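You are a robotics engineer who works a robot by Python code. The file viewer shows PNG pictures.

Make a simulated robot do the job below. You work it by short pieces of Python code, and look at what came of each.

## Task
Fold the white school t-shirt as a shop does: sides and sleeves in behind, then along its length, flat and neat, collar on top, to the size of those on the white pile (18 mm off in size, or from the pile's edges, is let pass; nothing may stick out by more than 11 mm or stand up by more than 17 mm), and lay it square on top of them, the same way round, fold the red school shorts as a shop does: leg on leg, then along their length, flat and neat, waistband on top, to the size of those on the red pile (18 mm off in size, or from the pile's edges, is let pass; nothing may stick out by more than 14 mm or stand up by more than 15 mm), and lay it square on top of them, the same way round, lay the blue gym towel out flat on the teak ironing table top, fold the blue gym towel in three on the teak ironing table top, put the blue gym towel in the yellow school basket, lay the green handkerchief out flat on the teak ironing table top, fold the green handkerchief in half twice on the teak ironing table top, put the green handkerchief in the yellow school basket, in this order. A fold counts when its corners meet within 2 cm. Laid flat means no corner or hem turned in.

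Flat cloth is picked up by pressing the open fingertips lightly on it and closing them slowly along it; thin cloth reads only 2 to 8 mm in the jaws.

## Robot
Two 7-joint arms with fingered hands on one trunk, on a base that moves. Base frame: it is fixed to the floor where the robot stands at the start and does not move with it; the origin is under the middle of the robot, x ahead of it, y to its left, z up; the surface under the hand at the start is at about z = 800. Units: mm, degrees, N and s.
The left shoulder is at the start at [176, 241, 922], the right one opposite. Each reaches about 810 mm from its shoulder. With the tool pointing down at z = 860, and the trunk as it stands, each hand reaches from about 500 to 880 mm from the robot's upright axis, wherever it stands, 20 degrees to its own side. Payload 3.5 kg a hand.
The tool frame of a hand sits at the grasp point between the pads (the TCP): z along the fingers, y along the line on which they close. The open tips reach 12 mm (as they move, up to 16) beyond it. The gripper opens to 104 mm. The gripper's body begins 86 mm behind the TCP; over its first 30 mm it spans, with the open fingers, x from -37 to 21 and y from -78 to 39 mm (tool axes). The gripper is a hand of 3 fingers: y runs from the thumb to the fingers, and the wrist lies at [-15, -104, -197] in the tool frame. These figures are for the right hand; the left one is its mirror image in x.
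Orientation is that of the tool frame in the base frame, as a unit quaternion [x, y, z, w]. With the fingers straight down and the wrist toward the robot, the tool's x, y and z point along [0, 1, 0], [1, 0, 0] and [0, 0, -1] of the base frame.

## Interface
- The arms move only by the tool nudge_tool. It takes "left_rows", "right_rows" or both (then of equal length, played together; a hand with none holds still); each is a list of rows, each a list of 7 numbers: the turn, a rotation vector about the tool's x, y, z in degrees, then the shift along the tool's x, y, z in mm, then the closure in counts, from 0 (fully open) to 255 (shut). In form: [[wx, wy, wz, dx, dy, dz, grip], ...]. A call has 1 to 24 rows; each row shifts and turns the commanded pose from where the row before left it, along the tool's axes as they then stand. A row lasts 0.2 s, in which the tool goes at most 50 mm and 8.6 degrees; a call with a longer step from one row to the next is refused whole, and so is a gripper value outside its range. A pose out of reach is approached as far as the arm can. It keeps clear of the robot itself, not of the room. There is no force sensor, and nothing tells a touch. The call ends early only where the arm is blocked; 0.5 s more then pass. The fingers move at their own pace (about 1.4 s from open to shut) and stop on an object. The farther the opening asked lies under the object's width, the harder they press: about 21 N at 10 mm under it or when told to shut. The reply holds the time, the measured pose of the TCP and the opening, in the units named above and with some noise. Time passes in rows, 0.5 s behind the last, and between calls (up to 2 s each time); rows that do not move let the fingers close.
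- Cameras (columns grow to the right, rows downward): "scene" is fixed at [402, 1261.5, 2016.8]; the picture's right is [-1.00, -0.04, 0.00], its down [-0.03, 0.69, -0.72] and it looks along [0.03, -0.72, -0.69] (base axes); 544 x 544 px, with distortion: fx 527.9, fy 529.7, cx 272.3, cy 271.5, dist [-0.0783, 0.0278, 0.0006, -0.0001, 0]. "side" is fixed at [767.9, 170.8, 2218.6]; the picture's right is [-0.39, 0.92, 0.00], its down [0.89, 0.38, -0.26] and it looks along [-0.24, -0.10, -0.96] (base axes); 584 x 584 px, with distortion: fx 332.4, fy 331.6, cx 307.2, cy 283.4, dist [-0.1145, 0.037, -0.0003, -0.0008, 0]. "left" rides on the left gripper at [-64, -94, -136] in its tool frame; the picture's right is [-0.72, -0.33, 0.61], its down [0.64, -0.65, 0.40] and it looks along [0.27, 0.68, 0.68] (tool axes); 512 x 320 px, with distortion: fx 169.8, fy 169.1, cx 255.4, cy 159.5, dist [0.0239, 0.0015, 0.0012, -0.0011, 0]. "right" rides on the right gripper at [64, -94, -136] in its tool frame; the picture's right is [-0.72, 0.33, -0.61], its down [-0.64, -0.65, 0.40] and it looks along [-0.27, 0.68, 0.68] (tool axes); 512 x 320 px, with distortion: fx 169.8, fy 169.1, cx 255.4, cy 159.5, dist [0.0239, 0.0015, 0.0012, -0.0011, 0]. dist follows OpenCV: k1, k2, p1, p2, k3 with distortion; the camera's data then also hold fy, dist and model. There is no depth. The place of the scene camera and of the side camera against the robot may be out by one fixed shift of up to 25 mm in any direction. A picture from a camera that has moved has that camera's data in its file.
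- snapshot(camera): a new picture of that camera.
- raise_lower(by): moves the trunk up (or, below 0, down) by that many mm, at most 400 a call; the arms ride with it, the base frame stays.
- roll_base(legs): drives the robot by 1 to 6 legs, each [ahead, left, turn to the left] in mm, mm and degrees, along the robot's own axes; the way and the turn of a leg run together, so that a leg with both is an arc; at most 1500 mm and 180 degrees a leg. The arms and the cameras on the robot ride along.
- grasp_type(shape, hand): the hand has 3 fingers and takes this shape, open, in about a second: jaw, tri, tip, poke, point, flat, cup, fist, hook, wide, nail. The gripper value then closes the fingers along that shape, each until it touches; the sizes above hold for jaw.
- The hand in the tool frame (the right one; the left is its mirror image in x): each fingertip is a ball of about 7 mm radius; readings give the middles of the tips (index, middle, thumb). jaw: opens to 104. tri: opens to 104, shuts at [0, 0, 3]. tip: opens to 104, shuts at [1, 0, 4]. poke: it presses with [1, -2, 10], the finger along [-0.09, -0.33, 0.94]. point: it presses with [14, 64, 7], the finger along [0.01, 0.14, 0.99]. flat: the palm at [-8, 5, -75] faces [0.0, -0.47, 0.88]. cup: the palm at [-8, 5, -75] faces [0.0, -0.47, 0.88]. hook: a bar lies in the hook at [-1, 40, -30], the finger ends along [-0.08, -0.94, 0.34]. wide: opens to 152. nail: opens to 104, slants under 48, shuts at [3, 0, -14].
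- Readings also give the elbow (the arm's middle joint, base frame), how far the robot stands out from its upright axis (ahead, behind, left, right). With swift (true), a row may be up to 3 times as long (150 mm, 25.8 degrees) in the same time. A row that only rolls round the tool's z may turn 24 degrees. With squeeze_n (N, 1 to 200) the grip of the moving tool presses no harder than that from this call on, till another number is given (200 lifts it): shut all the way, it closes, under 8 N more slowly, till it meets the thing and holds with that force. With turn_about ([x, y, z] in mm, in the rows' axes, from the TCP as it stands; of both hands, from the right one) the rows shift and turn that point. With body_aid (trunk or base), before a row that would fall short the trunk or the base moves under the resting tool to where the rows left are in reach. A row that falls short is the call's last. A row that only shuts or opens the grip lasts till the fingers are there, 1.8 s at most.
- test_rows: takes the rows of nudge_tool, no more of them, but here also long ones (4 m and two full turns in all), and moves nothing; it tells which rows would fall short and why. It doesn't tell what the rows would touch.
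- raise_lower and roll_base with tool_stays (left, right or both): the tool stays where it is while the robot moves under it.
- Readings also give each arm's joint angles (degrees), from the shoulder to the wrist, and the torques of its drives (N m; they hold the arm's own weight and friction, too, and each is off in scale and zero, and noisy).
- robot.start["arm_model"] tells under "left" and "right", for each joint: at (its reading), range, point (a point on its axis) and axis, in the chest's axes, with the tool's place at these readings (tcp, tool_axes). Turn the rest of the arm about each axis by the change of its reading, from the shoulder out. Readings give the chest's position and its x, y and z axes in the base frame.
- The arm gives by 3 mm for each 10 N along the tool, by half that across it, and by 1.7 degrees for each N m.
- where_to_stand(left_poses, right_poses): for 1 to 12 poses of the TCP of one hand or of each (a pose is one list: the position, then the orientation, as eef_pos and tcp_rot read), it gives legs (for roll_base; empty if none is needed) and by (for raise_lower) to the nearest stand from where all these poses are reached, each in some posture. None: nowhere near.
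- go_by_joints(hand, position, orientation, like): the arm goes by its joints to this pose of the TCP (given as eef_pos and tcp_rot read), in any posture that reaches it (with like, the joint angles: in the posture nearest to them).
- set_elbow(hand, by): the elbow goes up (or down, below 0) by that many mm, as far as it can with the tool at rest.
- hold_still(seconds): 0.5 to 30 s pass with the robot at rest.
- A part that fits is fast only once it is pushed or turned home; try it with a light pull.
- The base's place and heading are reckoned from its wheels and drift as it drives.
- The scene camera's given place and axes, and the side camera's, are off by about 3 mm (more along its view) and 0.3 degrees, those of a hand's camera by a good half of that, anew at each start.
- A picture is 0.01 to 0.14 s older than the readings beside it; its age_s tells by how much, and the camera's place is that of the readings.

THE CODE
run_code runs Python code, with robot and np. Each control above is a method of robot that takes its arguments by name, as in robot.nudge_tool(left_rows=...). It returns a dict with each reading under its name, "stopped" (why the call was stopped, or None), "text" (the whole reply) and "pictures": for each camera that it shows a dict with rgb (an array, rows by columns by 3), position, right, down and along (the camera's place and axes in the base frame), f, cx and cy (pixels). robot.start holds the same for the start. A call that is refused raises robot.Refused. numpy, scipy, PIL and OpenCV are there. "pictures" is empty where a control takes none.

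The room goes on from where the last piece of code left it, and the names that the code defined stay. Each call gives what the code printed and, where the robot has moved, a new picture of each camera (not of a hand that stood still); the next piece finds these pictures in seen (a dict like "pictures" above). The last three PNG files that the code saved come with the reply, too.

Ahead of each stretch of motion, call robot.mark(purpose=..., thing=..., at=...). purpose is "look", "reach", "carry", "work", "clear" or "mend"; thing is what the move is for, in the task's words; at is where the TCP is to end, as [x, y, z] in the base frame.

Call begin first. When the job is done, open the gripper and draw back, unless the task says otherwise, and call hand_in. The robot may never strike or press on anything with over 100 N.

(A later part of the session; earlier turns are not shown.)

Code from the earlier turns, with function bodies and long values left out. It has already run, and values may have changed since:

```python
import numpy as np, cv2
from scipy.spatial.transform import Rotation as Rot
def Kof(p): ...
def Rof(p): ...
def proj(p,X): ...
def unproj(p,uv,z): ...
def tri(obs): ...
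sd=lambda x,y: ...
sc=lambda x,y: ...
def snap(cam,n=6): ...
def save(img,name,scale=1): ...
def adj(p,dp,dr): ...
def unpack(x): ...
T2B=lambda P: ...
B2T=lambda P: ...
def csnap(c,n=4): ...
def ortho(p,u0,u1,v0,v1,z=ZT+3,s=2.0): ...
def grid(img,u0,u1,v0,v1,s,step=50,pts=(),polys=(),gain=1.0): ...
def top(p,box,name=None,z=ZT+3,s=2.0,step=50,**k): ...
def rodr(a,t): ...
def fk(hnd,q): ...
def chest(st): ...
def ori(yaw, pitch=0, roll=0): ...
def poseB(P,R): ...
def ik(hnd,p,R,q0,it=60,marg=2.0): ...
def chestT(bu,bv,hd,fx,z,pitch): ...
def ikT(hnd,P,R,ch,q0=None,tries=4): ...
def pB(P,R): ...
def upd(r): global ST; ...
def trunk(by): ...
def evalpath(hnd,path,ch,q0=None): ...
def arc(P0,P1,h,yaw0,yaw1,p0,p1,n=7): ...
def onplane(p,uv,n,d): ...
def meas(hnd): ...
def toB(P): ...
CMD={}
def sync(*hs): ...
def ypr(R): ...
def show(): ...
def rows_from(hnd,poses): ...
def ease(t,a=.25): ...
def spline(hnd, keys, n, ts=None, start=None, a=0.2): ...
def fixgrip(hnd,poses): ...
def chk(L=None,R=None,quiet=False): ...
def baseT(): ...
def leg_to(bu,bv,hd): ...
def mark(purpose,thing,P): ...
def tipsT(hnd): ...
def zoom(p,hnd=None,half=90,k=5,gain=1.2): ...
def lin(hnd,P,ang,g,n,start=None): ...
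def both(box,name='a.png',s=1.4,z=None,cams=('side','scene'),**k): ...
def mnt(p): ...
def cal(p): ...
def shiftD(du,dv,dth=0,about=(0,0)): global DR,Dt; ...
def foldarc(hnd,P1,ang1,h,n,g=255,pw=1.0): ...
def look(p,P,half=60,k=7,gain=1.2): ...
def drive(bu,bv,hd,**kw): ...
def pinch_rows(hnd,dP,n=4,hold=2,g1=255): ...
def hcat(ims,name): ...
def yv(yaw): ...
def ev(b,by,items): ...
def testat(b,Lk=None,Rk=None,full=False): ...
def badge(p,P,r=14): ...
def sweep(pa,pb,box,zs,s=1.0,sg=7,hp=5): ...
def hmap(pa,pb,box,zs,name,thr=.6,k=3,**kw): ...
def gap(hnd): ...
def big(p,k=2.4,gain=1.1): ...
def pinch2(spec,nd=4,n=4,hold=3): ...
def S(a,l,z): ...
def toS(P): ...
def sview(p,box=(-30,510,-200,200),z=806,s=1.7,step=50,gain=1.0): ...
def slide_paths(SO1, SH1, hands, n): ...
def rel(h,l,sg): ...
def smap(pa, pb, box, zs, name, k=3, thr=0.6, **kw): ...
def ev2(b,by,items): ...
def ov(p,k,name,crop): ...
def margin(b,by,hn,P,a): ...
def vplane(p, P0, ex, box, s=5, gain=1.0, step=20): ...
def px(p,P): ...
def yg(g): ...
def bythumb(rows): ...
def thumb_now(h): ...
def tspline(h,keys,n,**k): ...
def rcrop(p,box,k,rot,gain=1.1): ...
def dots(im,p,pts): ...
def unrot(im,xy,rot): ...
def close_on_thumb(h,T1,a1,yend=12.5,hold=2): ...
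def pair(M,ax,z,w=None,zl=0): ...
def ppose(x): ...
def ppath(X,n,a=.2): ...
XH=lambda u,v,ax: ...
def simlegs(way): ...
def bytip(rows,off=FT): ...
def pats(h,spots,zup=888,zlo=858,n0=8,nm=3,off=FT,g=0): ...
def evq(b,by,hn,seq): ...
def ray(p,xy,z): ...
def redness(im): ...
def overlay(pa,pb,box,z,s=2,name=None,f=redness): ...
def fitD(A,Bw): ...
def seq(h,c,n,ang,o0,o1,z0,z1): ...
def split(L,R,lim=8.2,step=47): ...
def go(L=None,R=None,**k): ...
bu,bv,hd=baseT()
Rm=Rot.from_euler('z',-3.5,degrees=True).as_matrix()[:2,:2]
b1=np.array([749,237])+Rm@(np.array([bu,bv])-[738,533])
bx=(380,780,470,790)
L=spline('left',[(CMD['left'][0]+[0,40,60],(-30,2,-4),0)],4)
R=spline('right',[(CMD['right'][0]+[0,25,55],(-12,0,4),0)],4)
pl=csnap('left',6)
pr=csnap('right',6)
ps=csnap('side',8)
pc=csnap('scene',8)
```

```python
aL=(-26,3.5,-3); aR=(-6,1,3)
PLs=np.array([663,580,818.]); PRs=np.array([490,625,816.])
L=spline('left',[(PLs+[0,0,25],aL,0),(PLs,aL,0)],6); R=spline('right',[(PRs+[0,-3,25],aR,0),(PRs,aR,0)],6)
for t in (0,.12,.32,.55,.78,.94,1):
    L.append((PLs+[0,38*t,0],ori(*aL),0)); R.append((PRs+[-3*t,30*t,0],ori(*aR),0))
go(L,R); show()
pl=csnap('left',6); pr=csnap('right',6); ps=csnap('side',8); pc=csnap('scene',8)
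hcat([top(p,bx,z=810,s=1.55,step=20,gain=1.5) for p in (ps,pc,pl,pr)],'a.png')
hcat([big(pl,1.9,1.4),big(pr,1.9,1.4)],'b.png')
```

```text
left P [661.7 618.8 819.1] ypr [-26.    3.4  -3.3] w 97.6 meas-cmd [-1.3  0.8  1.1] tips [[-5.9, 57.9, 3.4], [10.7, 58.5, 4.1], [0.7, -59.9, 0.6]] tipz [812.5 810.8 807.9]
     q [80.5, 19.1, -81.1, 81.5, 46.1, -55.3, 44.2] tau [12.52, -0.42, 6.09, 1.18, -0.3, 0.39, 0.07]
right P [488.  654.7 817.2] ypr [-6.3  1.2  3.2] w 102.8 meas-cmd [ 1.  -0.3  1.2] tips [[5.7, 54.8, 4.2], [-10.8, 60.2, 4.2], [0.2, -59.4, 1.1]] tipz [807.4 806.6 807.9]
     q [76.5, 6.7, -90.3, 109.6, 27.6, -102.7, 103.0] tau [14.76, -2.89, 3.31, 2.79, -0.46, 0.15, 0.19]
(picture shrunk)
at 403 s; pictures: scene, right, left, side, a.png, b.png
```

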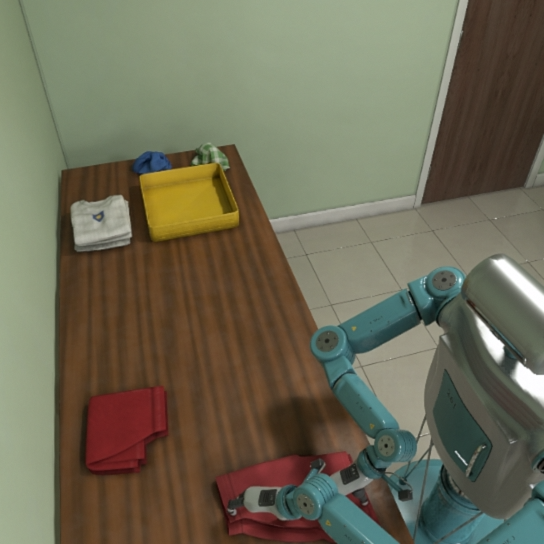

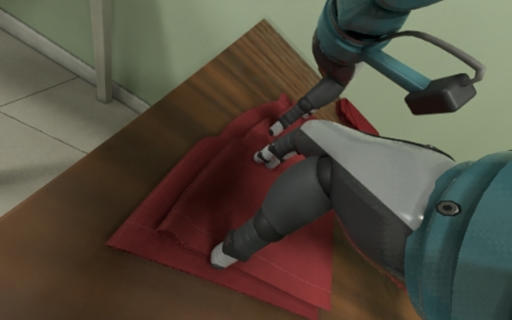

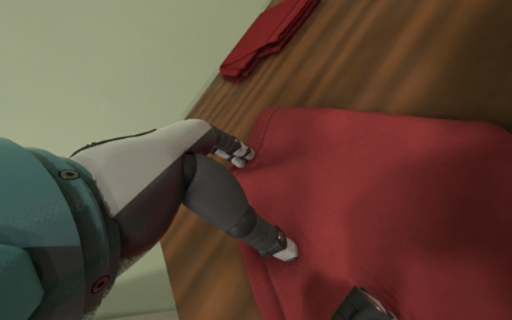

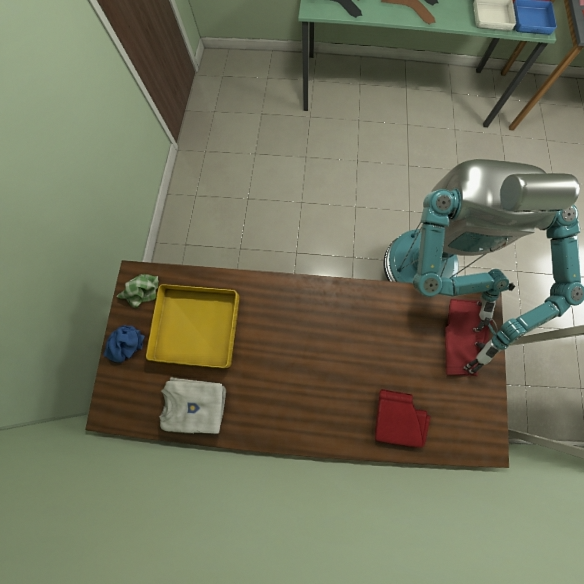

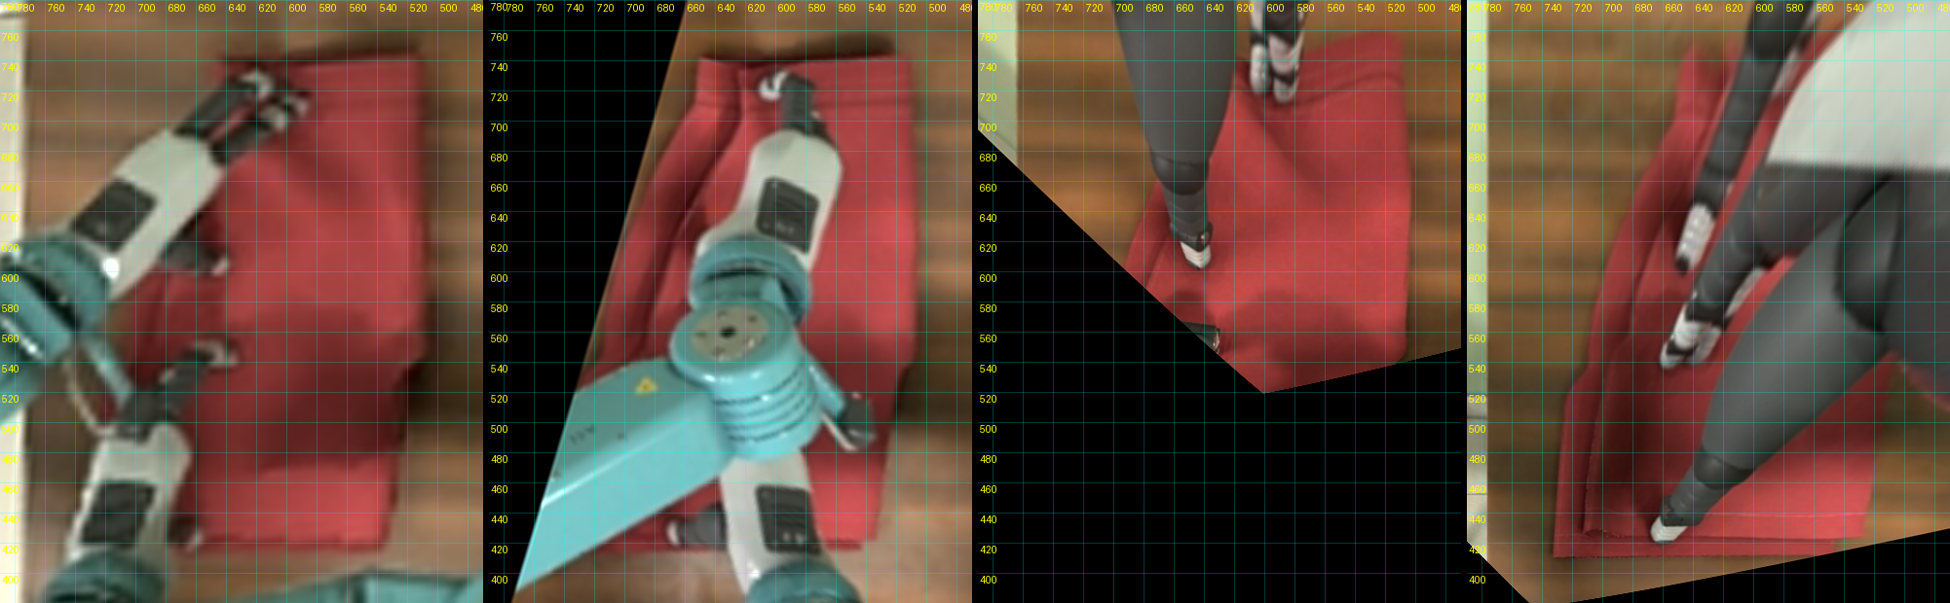

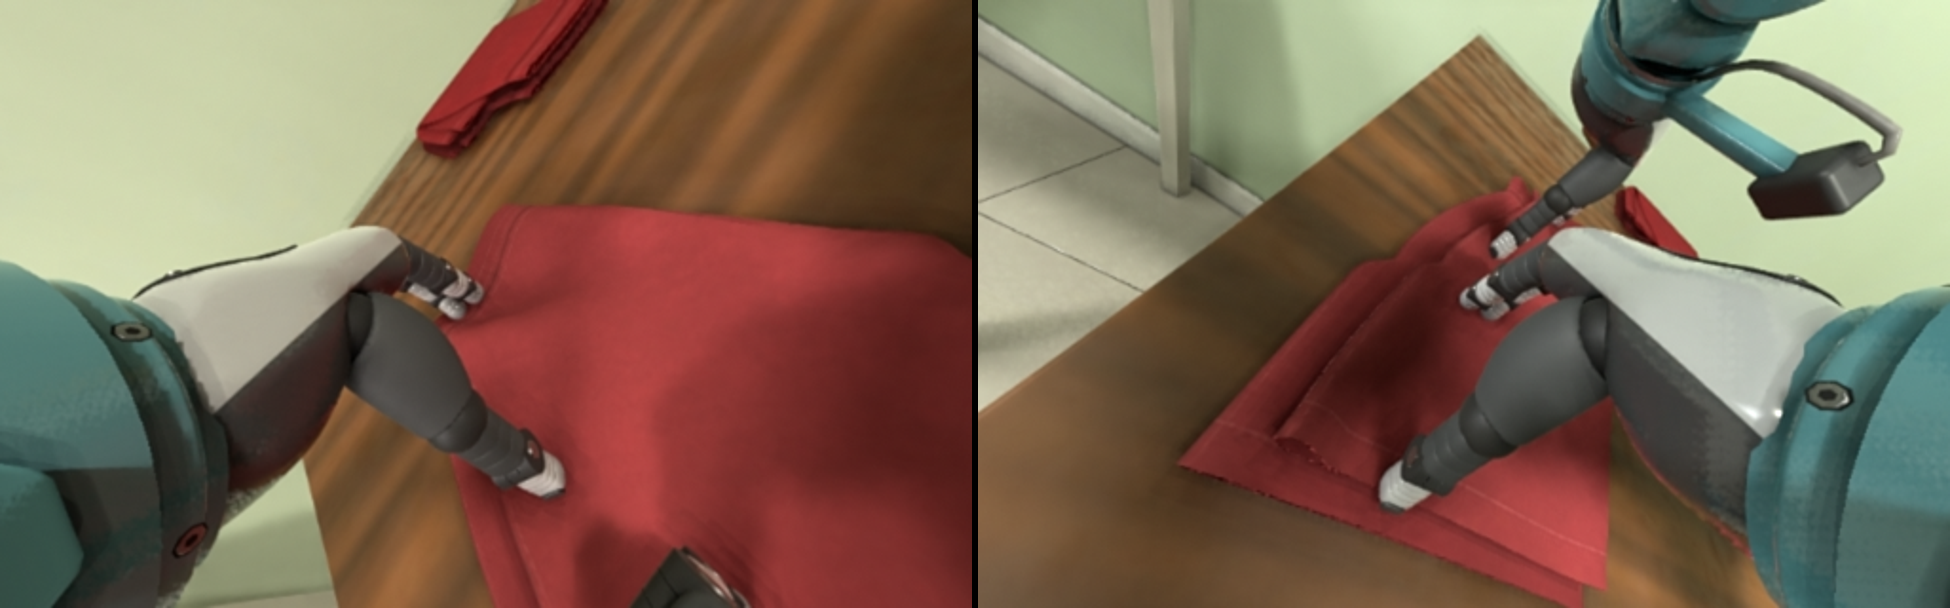

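```python
PL_,PR_=CMD['left'][0],CMD['right'][0]
L=[(PL_+[0,27*t,-1],ori(*aL),0) for t in (.05,.25,.55,.85,1)]; R=[(PR_+[-2*t,24*t,-1.5],ori(*aR),0) for t in (.05,.25,.55,.85,1)]
go(L,R); show()
pl=csnap('left',6); pr=csnap('right',6); ps=csnap('side',8); pc=csnap('scene',8)
hcat([top(p,bx,z=810,s=1.55,step=20,gain=1.5) for p in (ps,pc,pl,pr)],'a.png')
hcat([big(pl,1.9,1.4),big(pr,1.9,1.4)],'b.png')
```

```text
left P [663.5 645.3 816.8] ypr [-25.8   3.4  -3.1] w 98.2 meas-cmd [ 0.5  0.3 -0.2] tips [[-5.9, 57.9, 3.4], [10.7, 58.5, 4.1], [0.7, -59.9, 0.6]] tipz [810.1 808.6 805.7]
     q [79.9, 23.4, -80.4, 84.0, 47.3, -54.5, 42.3] tau [12.07, 0.12, 5.97, 1.36, -0.41, 0.44, 0.07]
right P [485.1 678.9 815.8] ypr [-6.3  1.2  3.2] w 95.7 meas-cmd [ 0.1 -0.1  1.3] tips [[5.7, 54.8, 4.2], [-10.9, 59.6, 4.4], [0.2, -59.3, 1.2]] tipz [806.  805.  806.4]
     q [76.0, 2.2, -90.2, 105.5, 27.2, -103.1, 103.0] tau [14.73, -2.5, 3.28, 3.23, -0.38, 0.13, 0.15]
(picture shrunk)
at 407 s; pictures: scene, right, left, side, a.png, b.png
```

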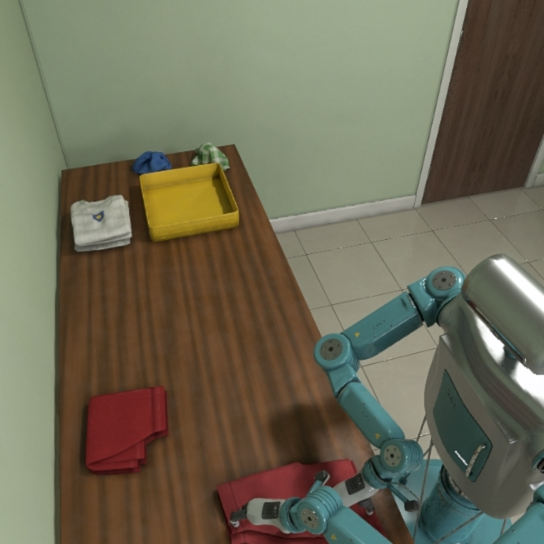

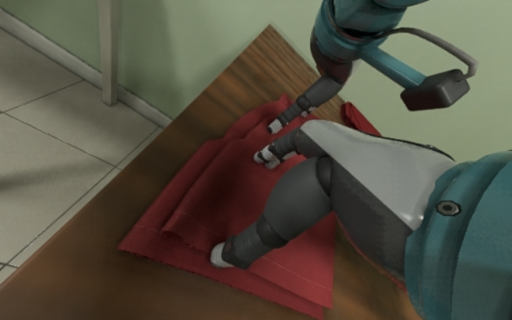

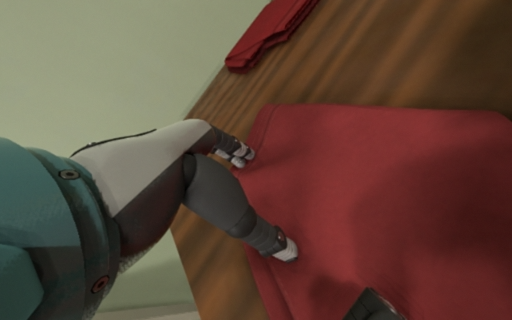

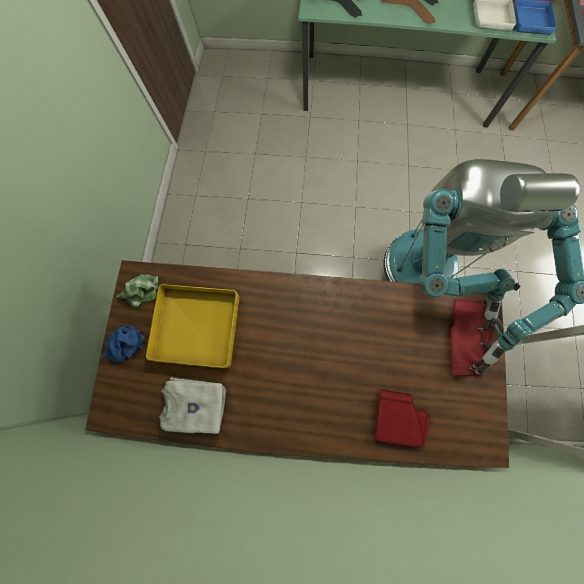

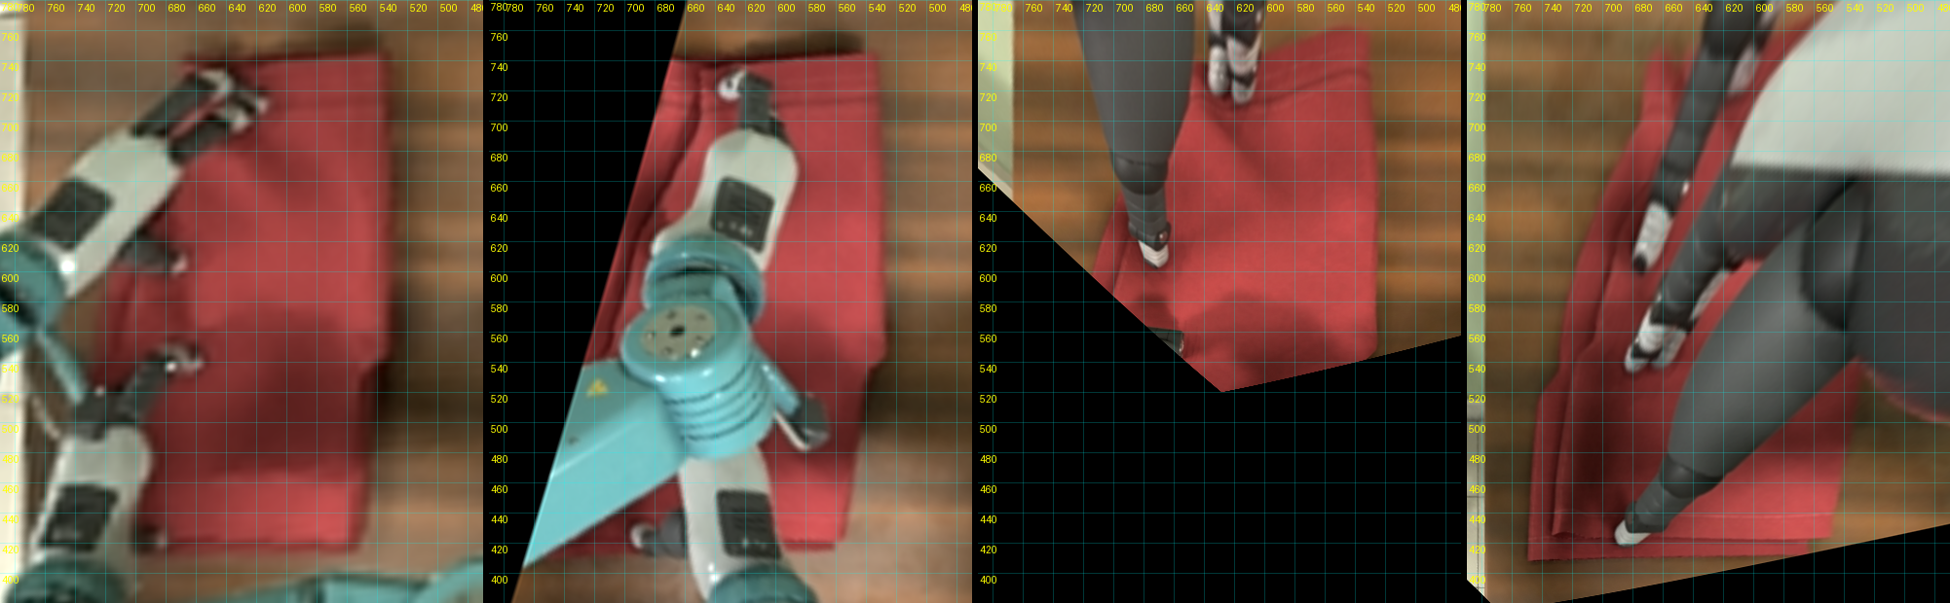

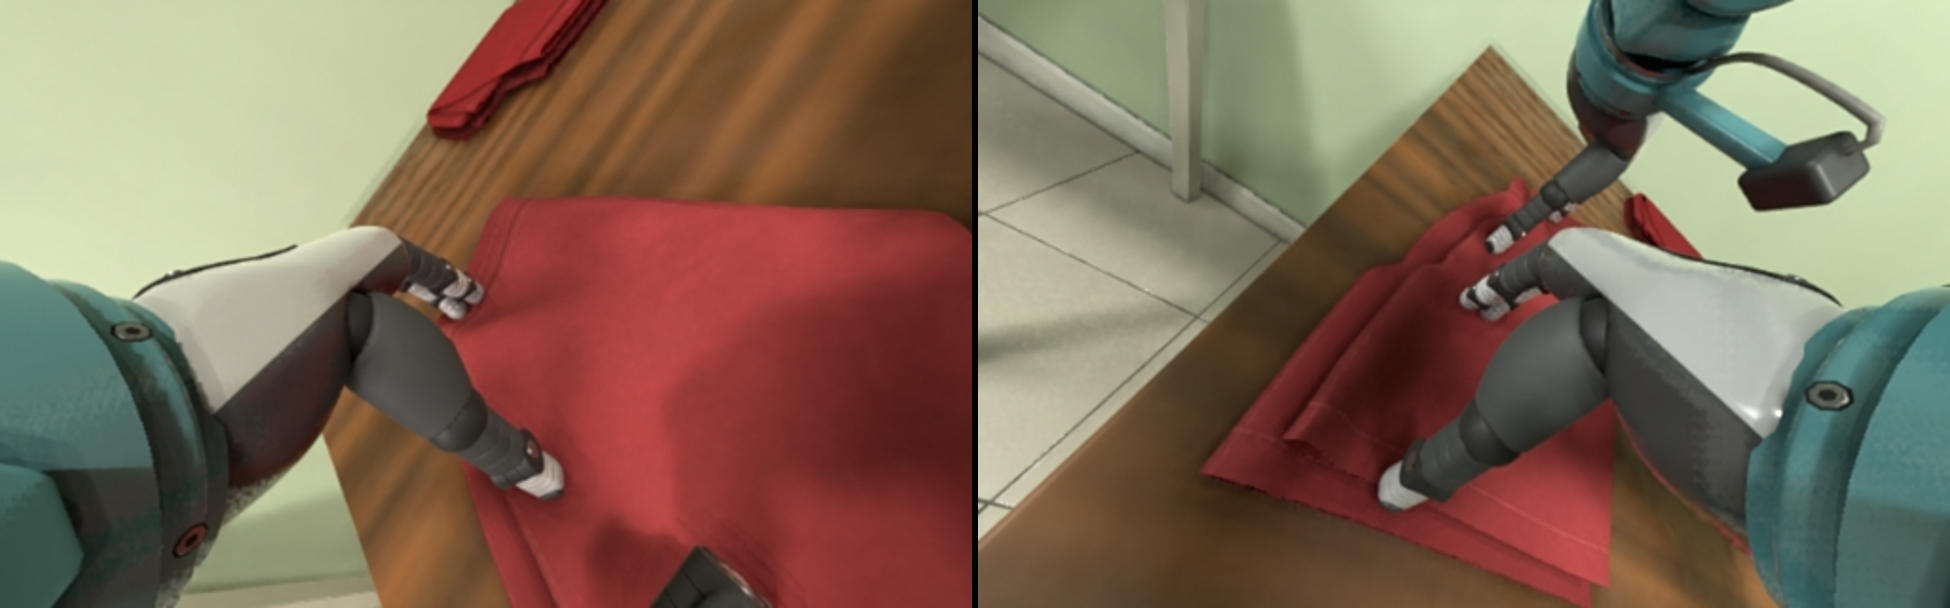

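```python
PL_,PR_=CMD['left'][0],CMD['right'][0]
aR2=(0,0,4); Q=np.array([476,746,812.])
R=spline('right',[(PR_+[0,2,16],aR,0),((480,730,834),aR2,0),(Q+[0,0,14],aR2,0),(Q,aR2,0)],8); R+=[R[-1]]*7
aL2=(-26,2.5,-3)
L=[(PL_+[0,0,2.2],ori(*aL2),0)]*9+[(PL_+[0,24*t,2.2+1.0*t],ori(*aL2),0) for t in (.08,.28,.52,.76,.94,1)]
if chk(L,R):
    go(L,R); show()
    pl=csnap('left',6); pr=csnap('right',6); ps=csnap('side',8); pc=csnap('scene',8)
    hcat([top(p,bx,z=810,s=1.55,step=20,gain=1.5) for p in (ps,pc,pl,pr)],'a.png')
    hcat([big(pl,1.9,1.4),big(pr,1.9,1.4)],'b.png')
```

```text
left 15 max turn 1.0 max step 5.8
right 15 max turn 2.8 max step 18.4
every row is in reach
left fingertips at the last pose, as now bent (base frame): [[502.0, 811.0, 821.0], [506.0, 827.0, 819.0], [391.0, 835.0, 817.0]]
right fingertips at the last pose, as now bent (base frame): [[296.0, 870.0, 808.0], [305.0, 855.0, 807.0], [187.0, 833.0, 810.0]]
left P [661.3 669.4 821.8] ypr [-26.    2.6  -2.8] w 101.6 meas-cmd [-1.7  0.4  1.6] tips [[-5.9, 57.9, 3.4], [10.7, 58.5, 4.1], [0.3, -58.7, 2.2]] tipz [814.3 812.8 809.9]
     q [80.0, 26.9, -79.7, 86.1, 49.2, -54.7, 40.0] tau [12.72, 1.0, 6.27, 1.7, -0.28, 0.5, 0.01]
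right P [475.4 746.7 812.5] ypr [-0.   0.2  4.1] w 97.7 meas-cmd [-0.6  0.7  0.5] tips [[5.7, 54.8, 4.2], [-10.9, 59.6, 4.4], [0.3, -60.9, 2.0]] tipz [801.9 800.6 803.3]
     q [76.0, -7.7, -91.0, 94.7, 27.5, -97.4, 99.0] tau [14.79, -3.79, 3.03, 2.6, -0.37, -0.02, 0.19]
(picture shrunk)
at 413 s; pictures: scene, right, left, side, a.png, b.png
```

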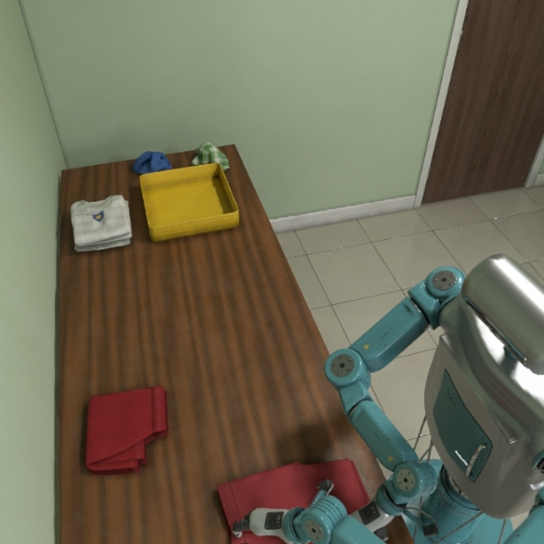

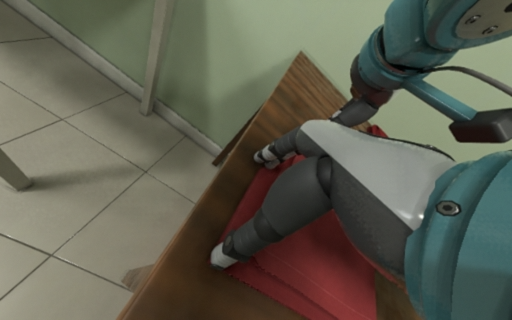

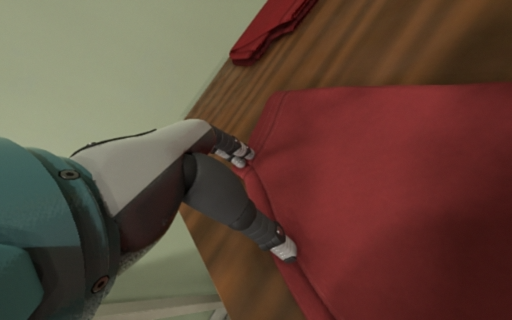

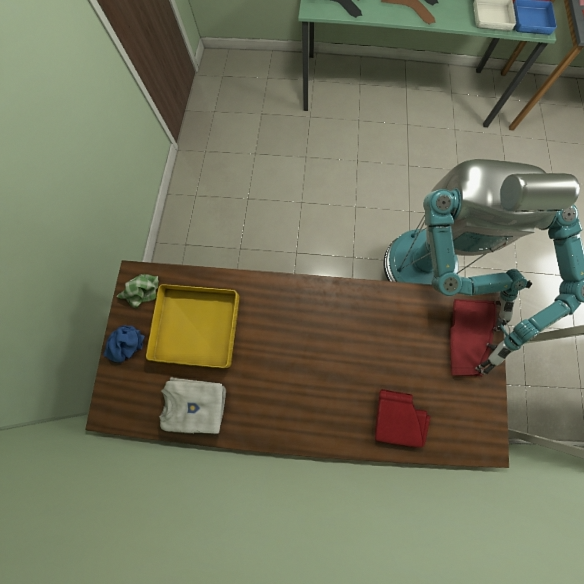

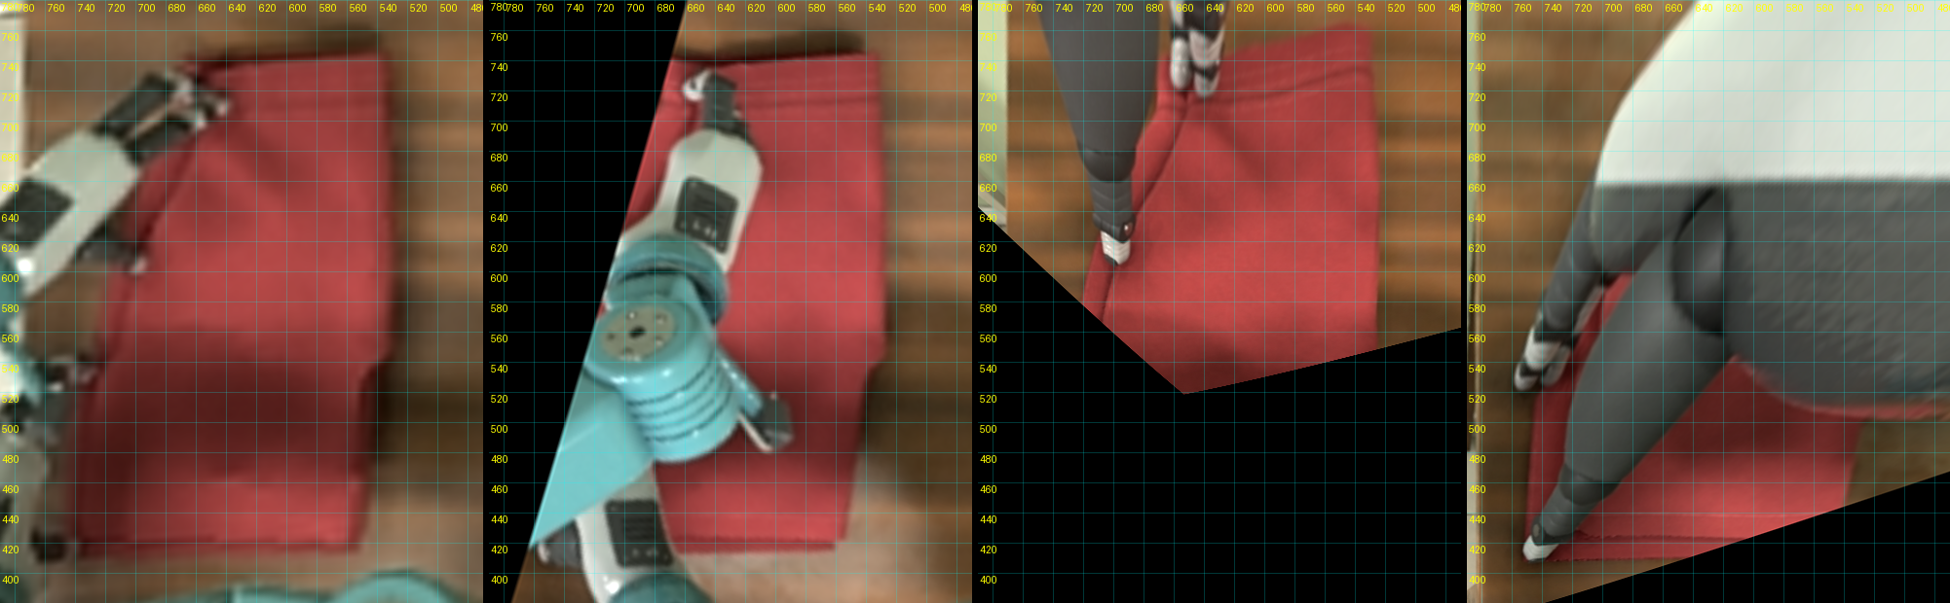

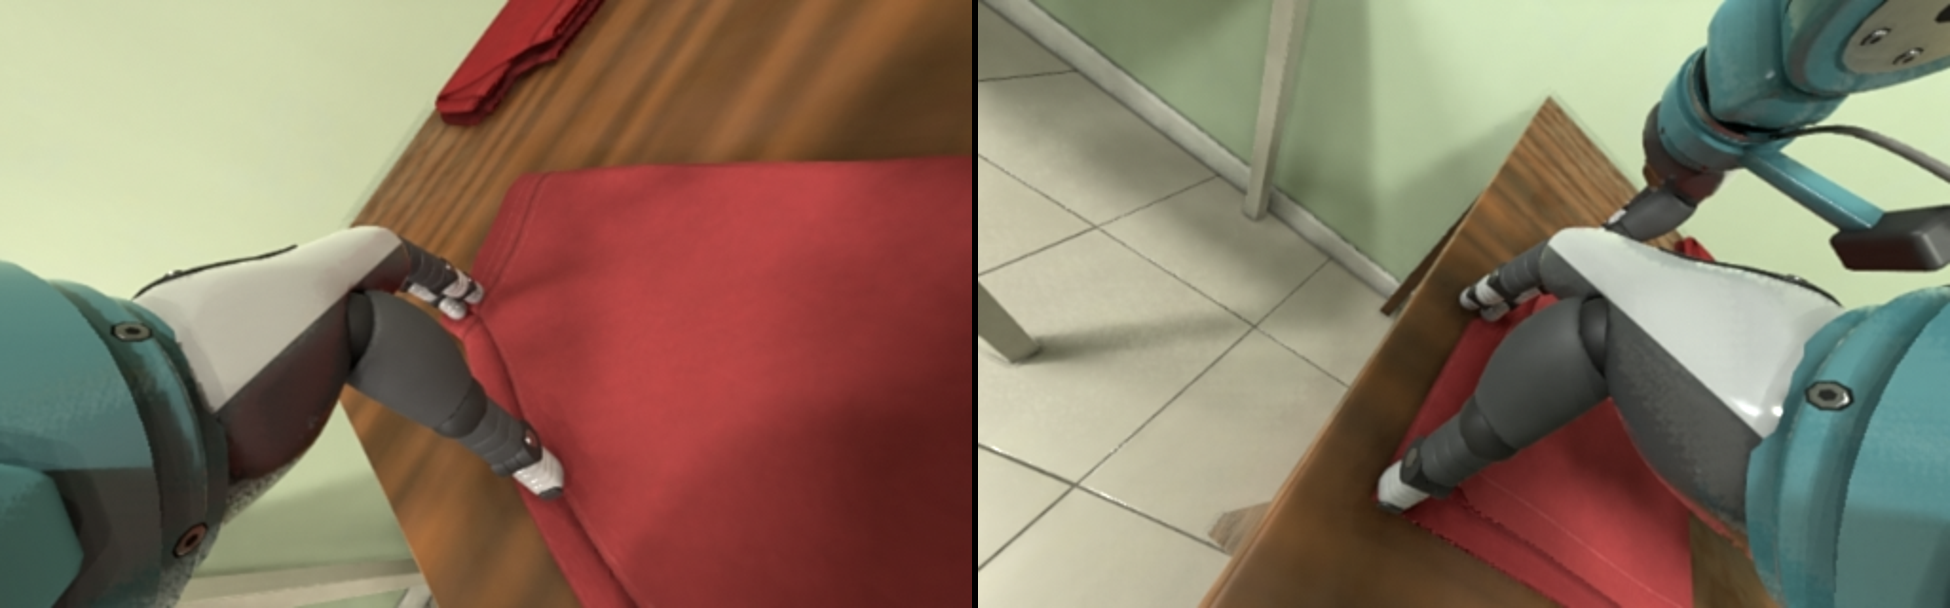

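```python
PL_,PR_=CMD['left'][0],CMD['right'][0]
aL=(-17,0,-10); aR=(17,0,10)
L=spline('left',[(PL_+[2,0,22],aL2,0),((690,665,875),(-22,1,-8),100),((704,641,862),aL,163)],18)
R=spline('right',[(PR_+[0,-2,25],aR2,0),((490,690,872),(4,0,5),60),((570,570,885),(12,0,8),150),((680,554,875),aR,163),((708,557,862),aR,163)],18)
mark('reach','red school shorts',(710,598,812))
if chk(L,R):
    go(L,R); show()
    pl=csnap('left',6); pr=csnap('right',6); ps=csnap('side',8); pc=csnap('scene',8)
    b2=(620,780,510,720)
    hcat([top(p,b2,z=818,s=3,step=20,gain=1.5) for p in (pc,pl,pr)],'a.png')
    hcat([big(pl,1.9,1.4),big(pr,1.9,1.4)],'b.png')
```

```text
left 18 max turn 1.4 max step 8.1
right 18 max turn 2.1 max step 30.2
every row is in reach
left fingertips at the last pose, as now bent (base frame): [[550.0, 804.0, 861.0], [552.0, 820.0, 857.0], [434.0, 812.0, 861.0]]
right fingertips at the last pose, as now bent (base frame): [[562.0, 766.0, 859.0], [575.0, 754.0, 856.0], [469.0, 699.0, 860.0]]
left P [704.1 642.8 862.8] ypr [-17.2   0.2 -10.1] w 36.5 meas-cmd [0.1 1.8 0.8] tips [[-6.0, 25.1, 4.0], [10.9, 24.3, 4.1], [0.6, -25.8, 3.4]] tipz [853.  849.9 852.3]
     q [85.4, 18.2, -76.7, 71.0, 58.0, -57.0, 41.0] tau [13.49, -0.03, 6.15, 1.27, -0.24, 0.6, 0.02]
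right P [707.6 556.8 863.2] ypr [17.1  0.1 10.1] w 36.4 meas-cmd [-0.4 -0.2  1.2] tips [[5.9, 26.1, 4.1], [-10.8, 25.4, 3.6], [-0.3, -26.0, 2.8]] tipz [853.3 850.8 853.3]
     q [87.0, 21.0, -79.1, 71.2, 61.5, -55.0, 39.5] tau [21.36, -0.36, 3.74, 2.33, -0.21, 0.75, 0.22]
at 417 s; pictures: scene, right, left, side, a.png, b.png
```

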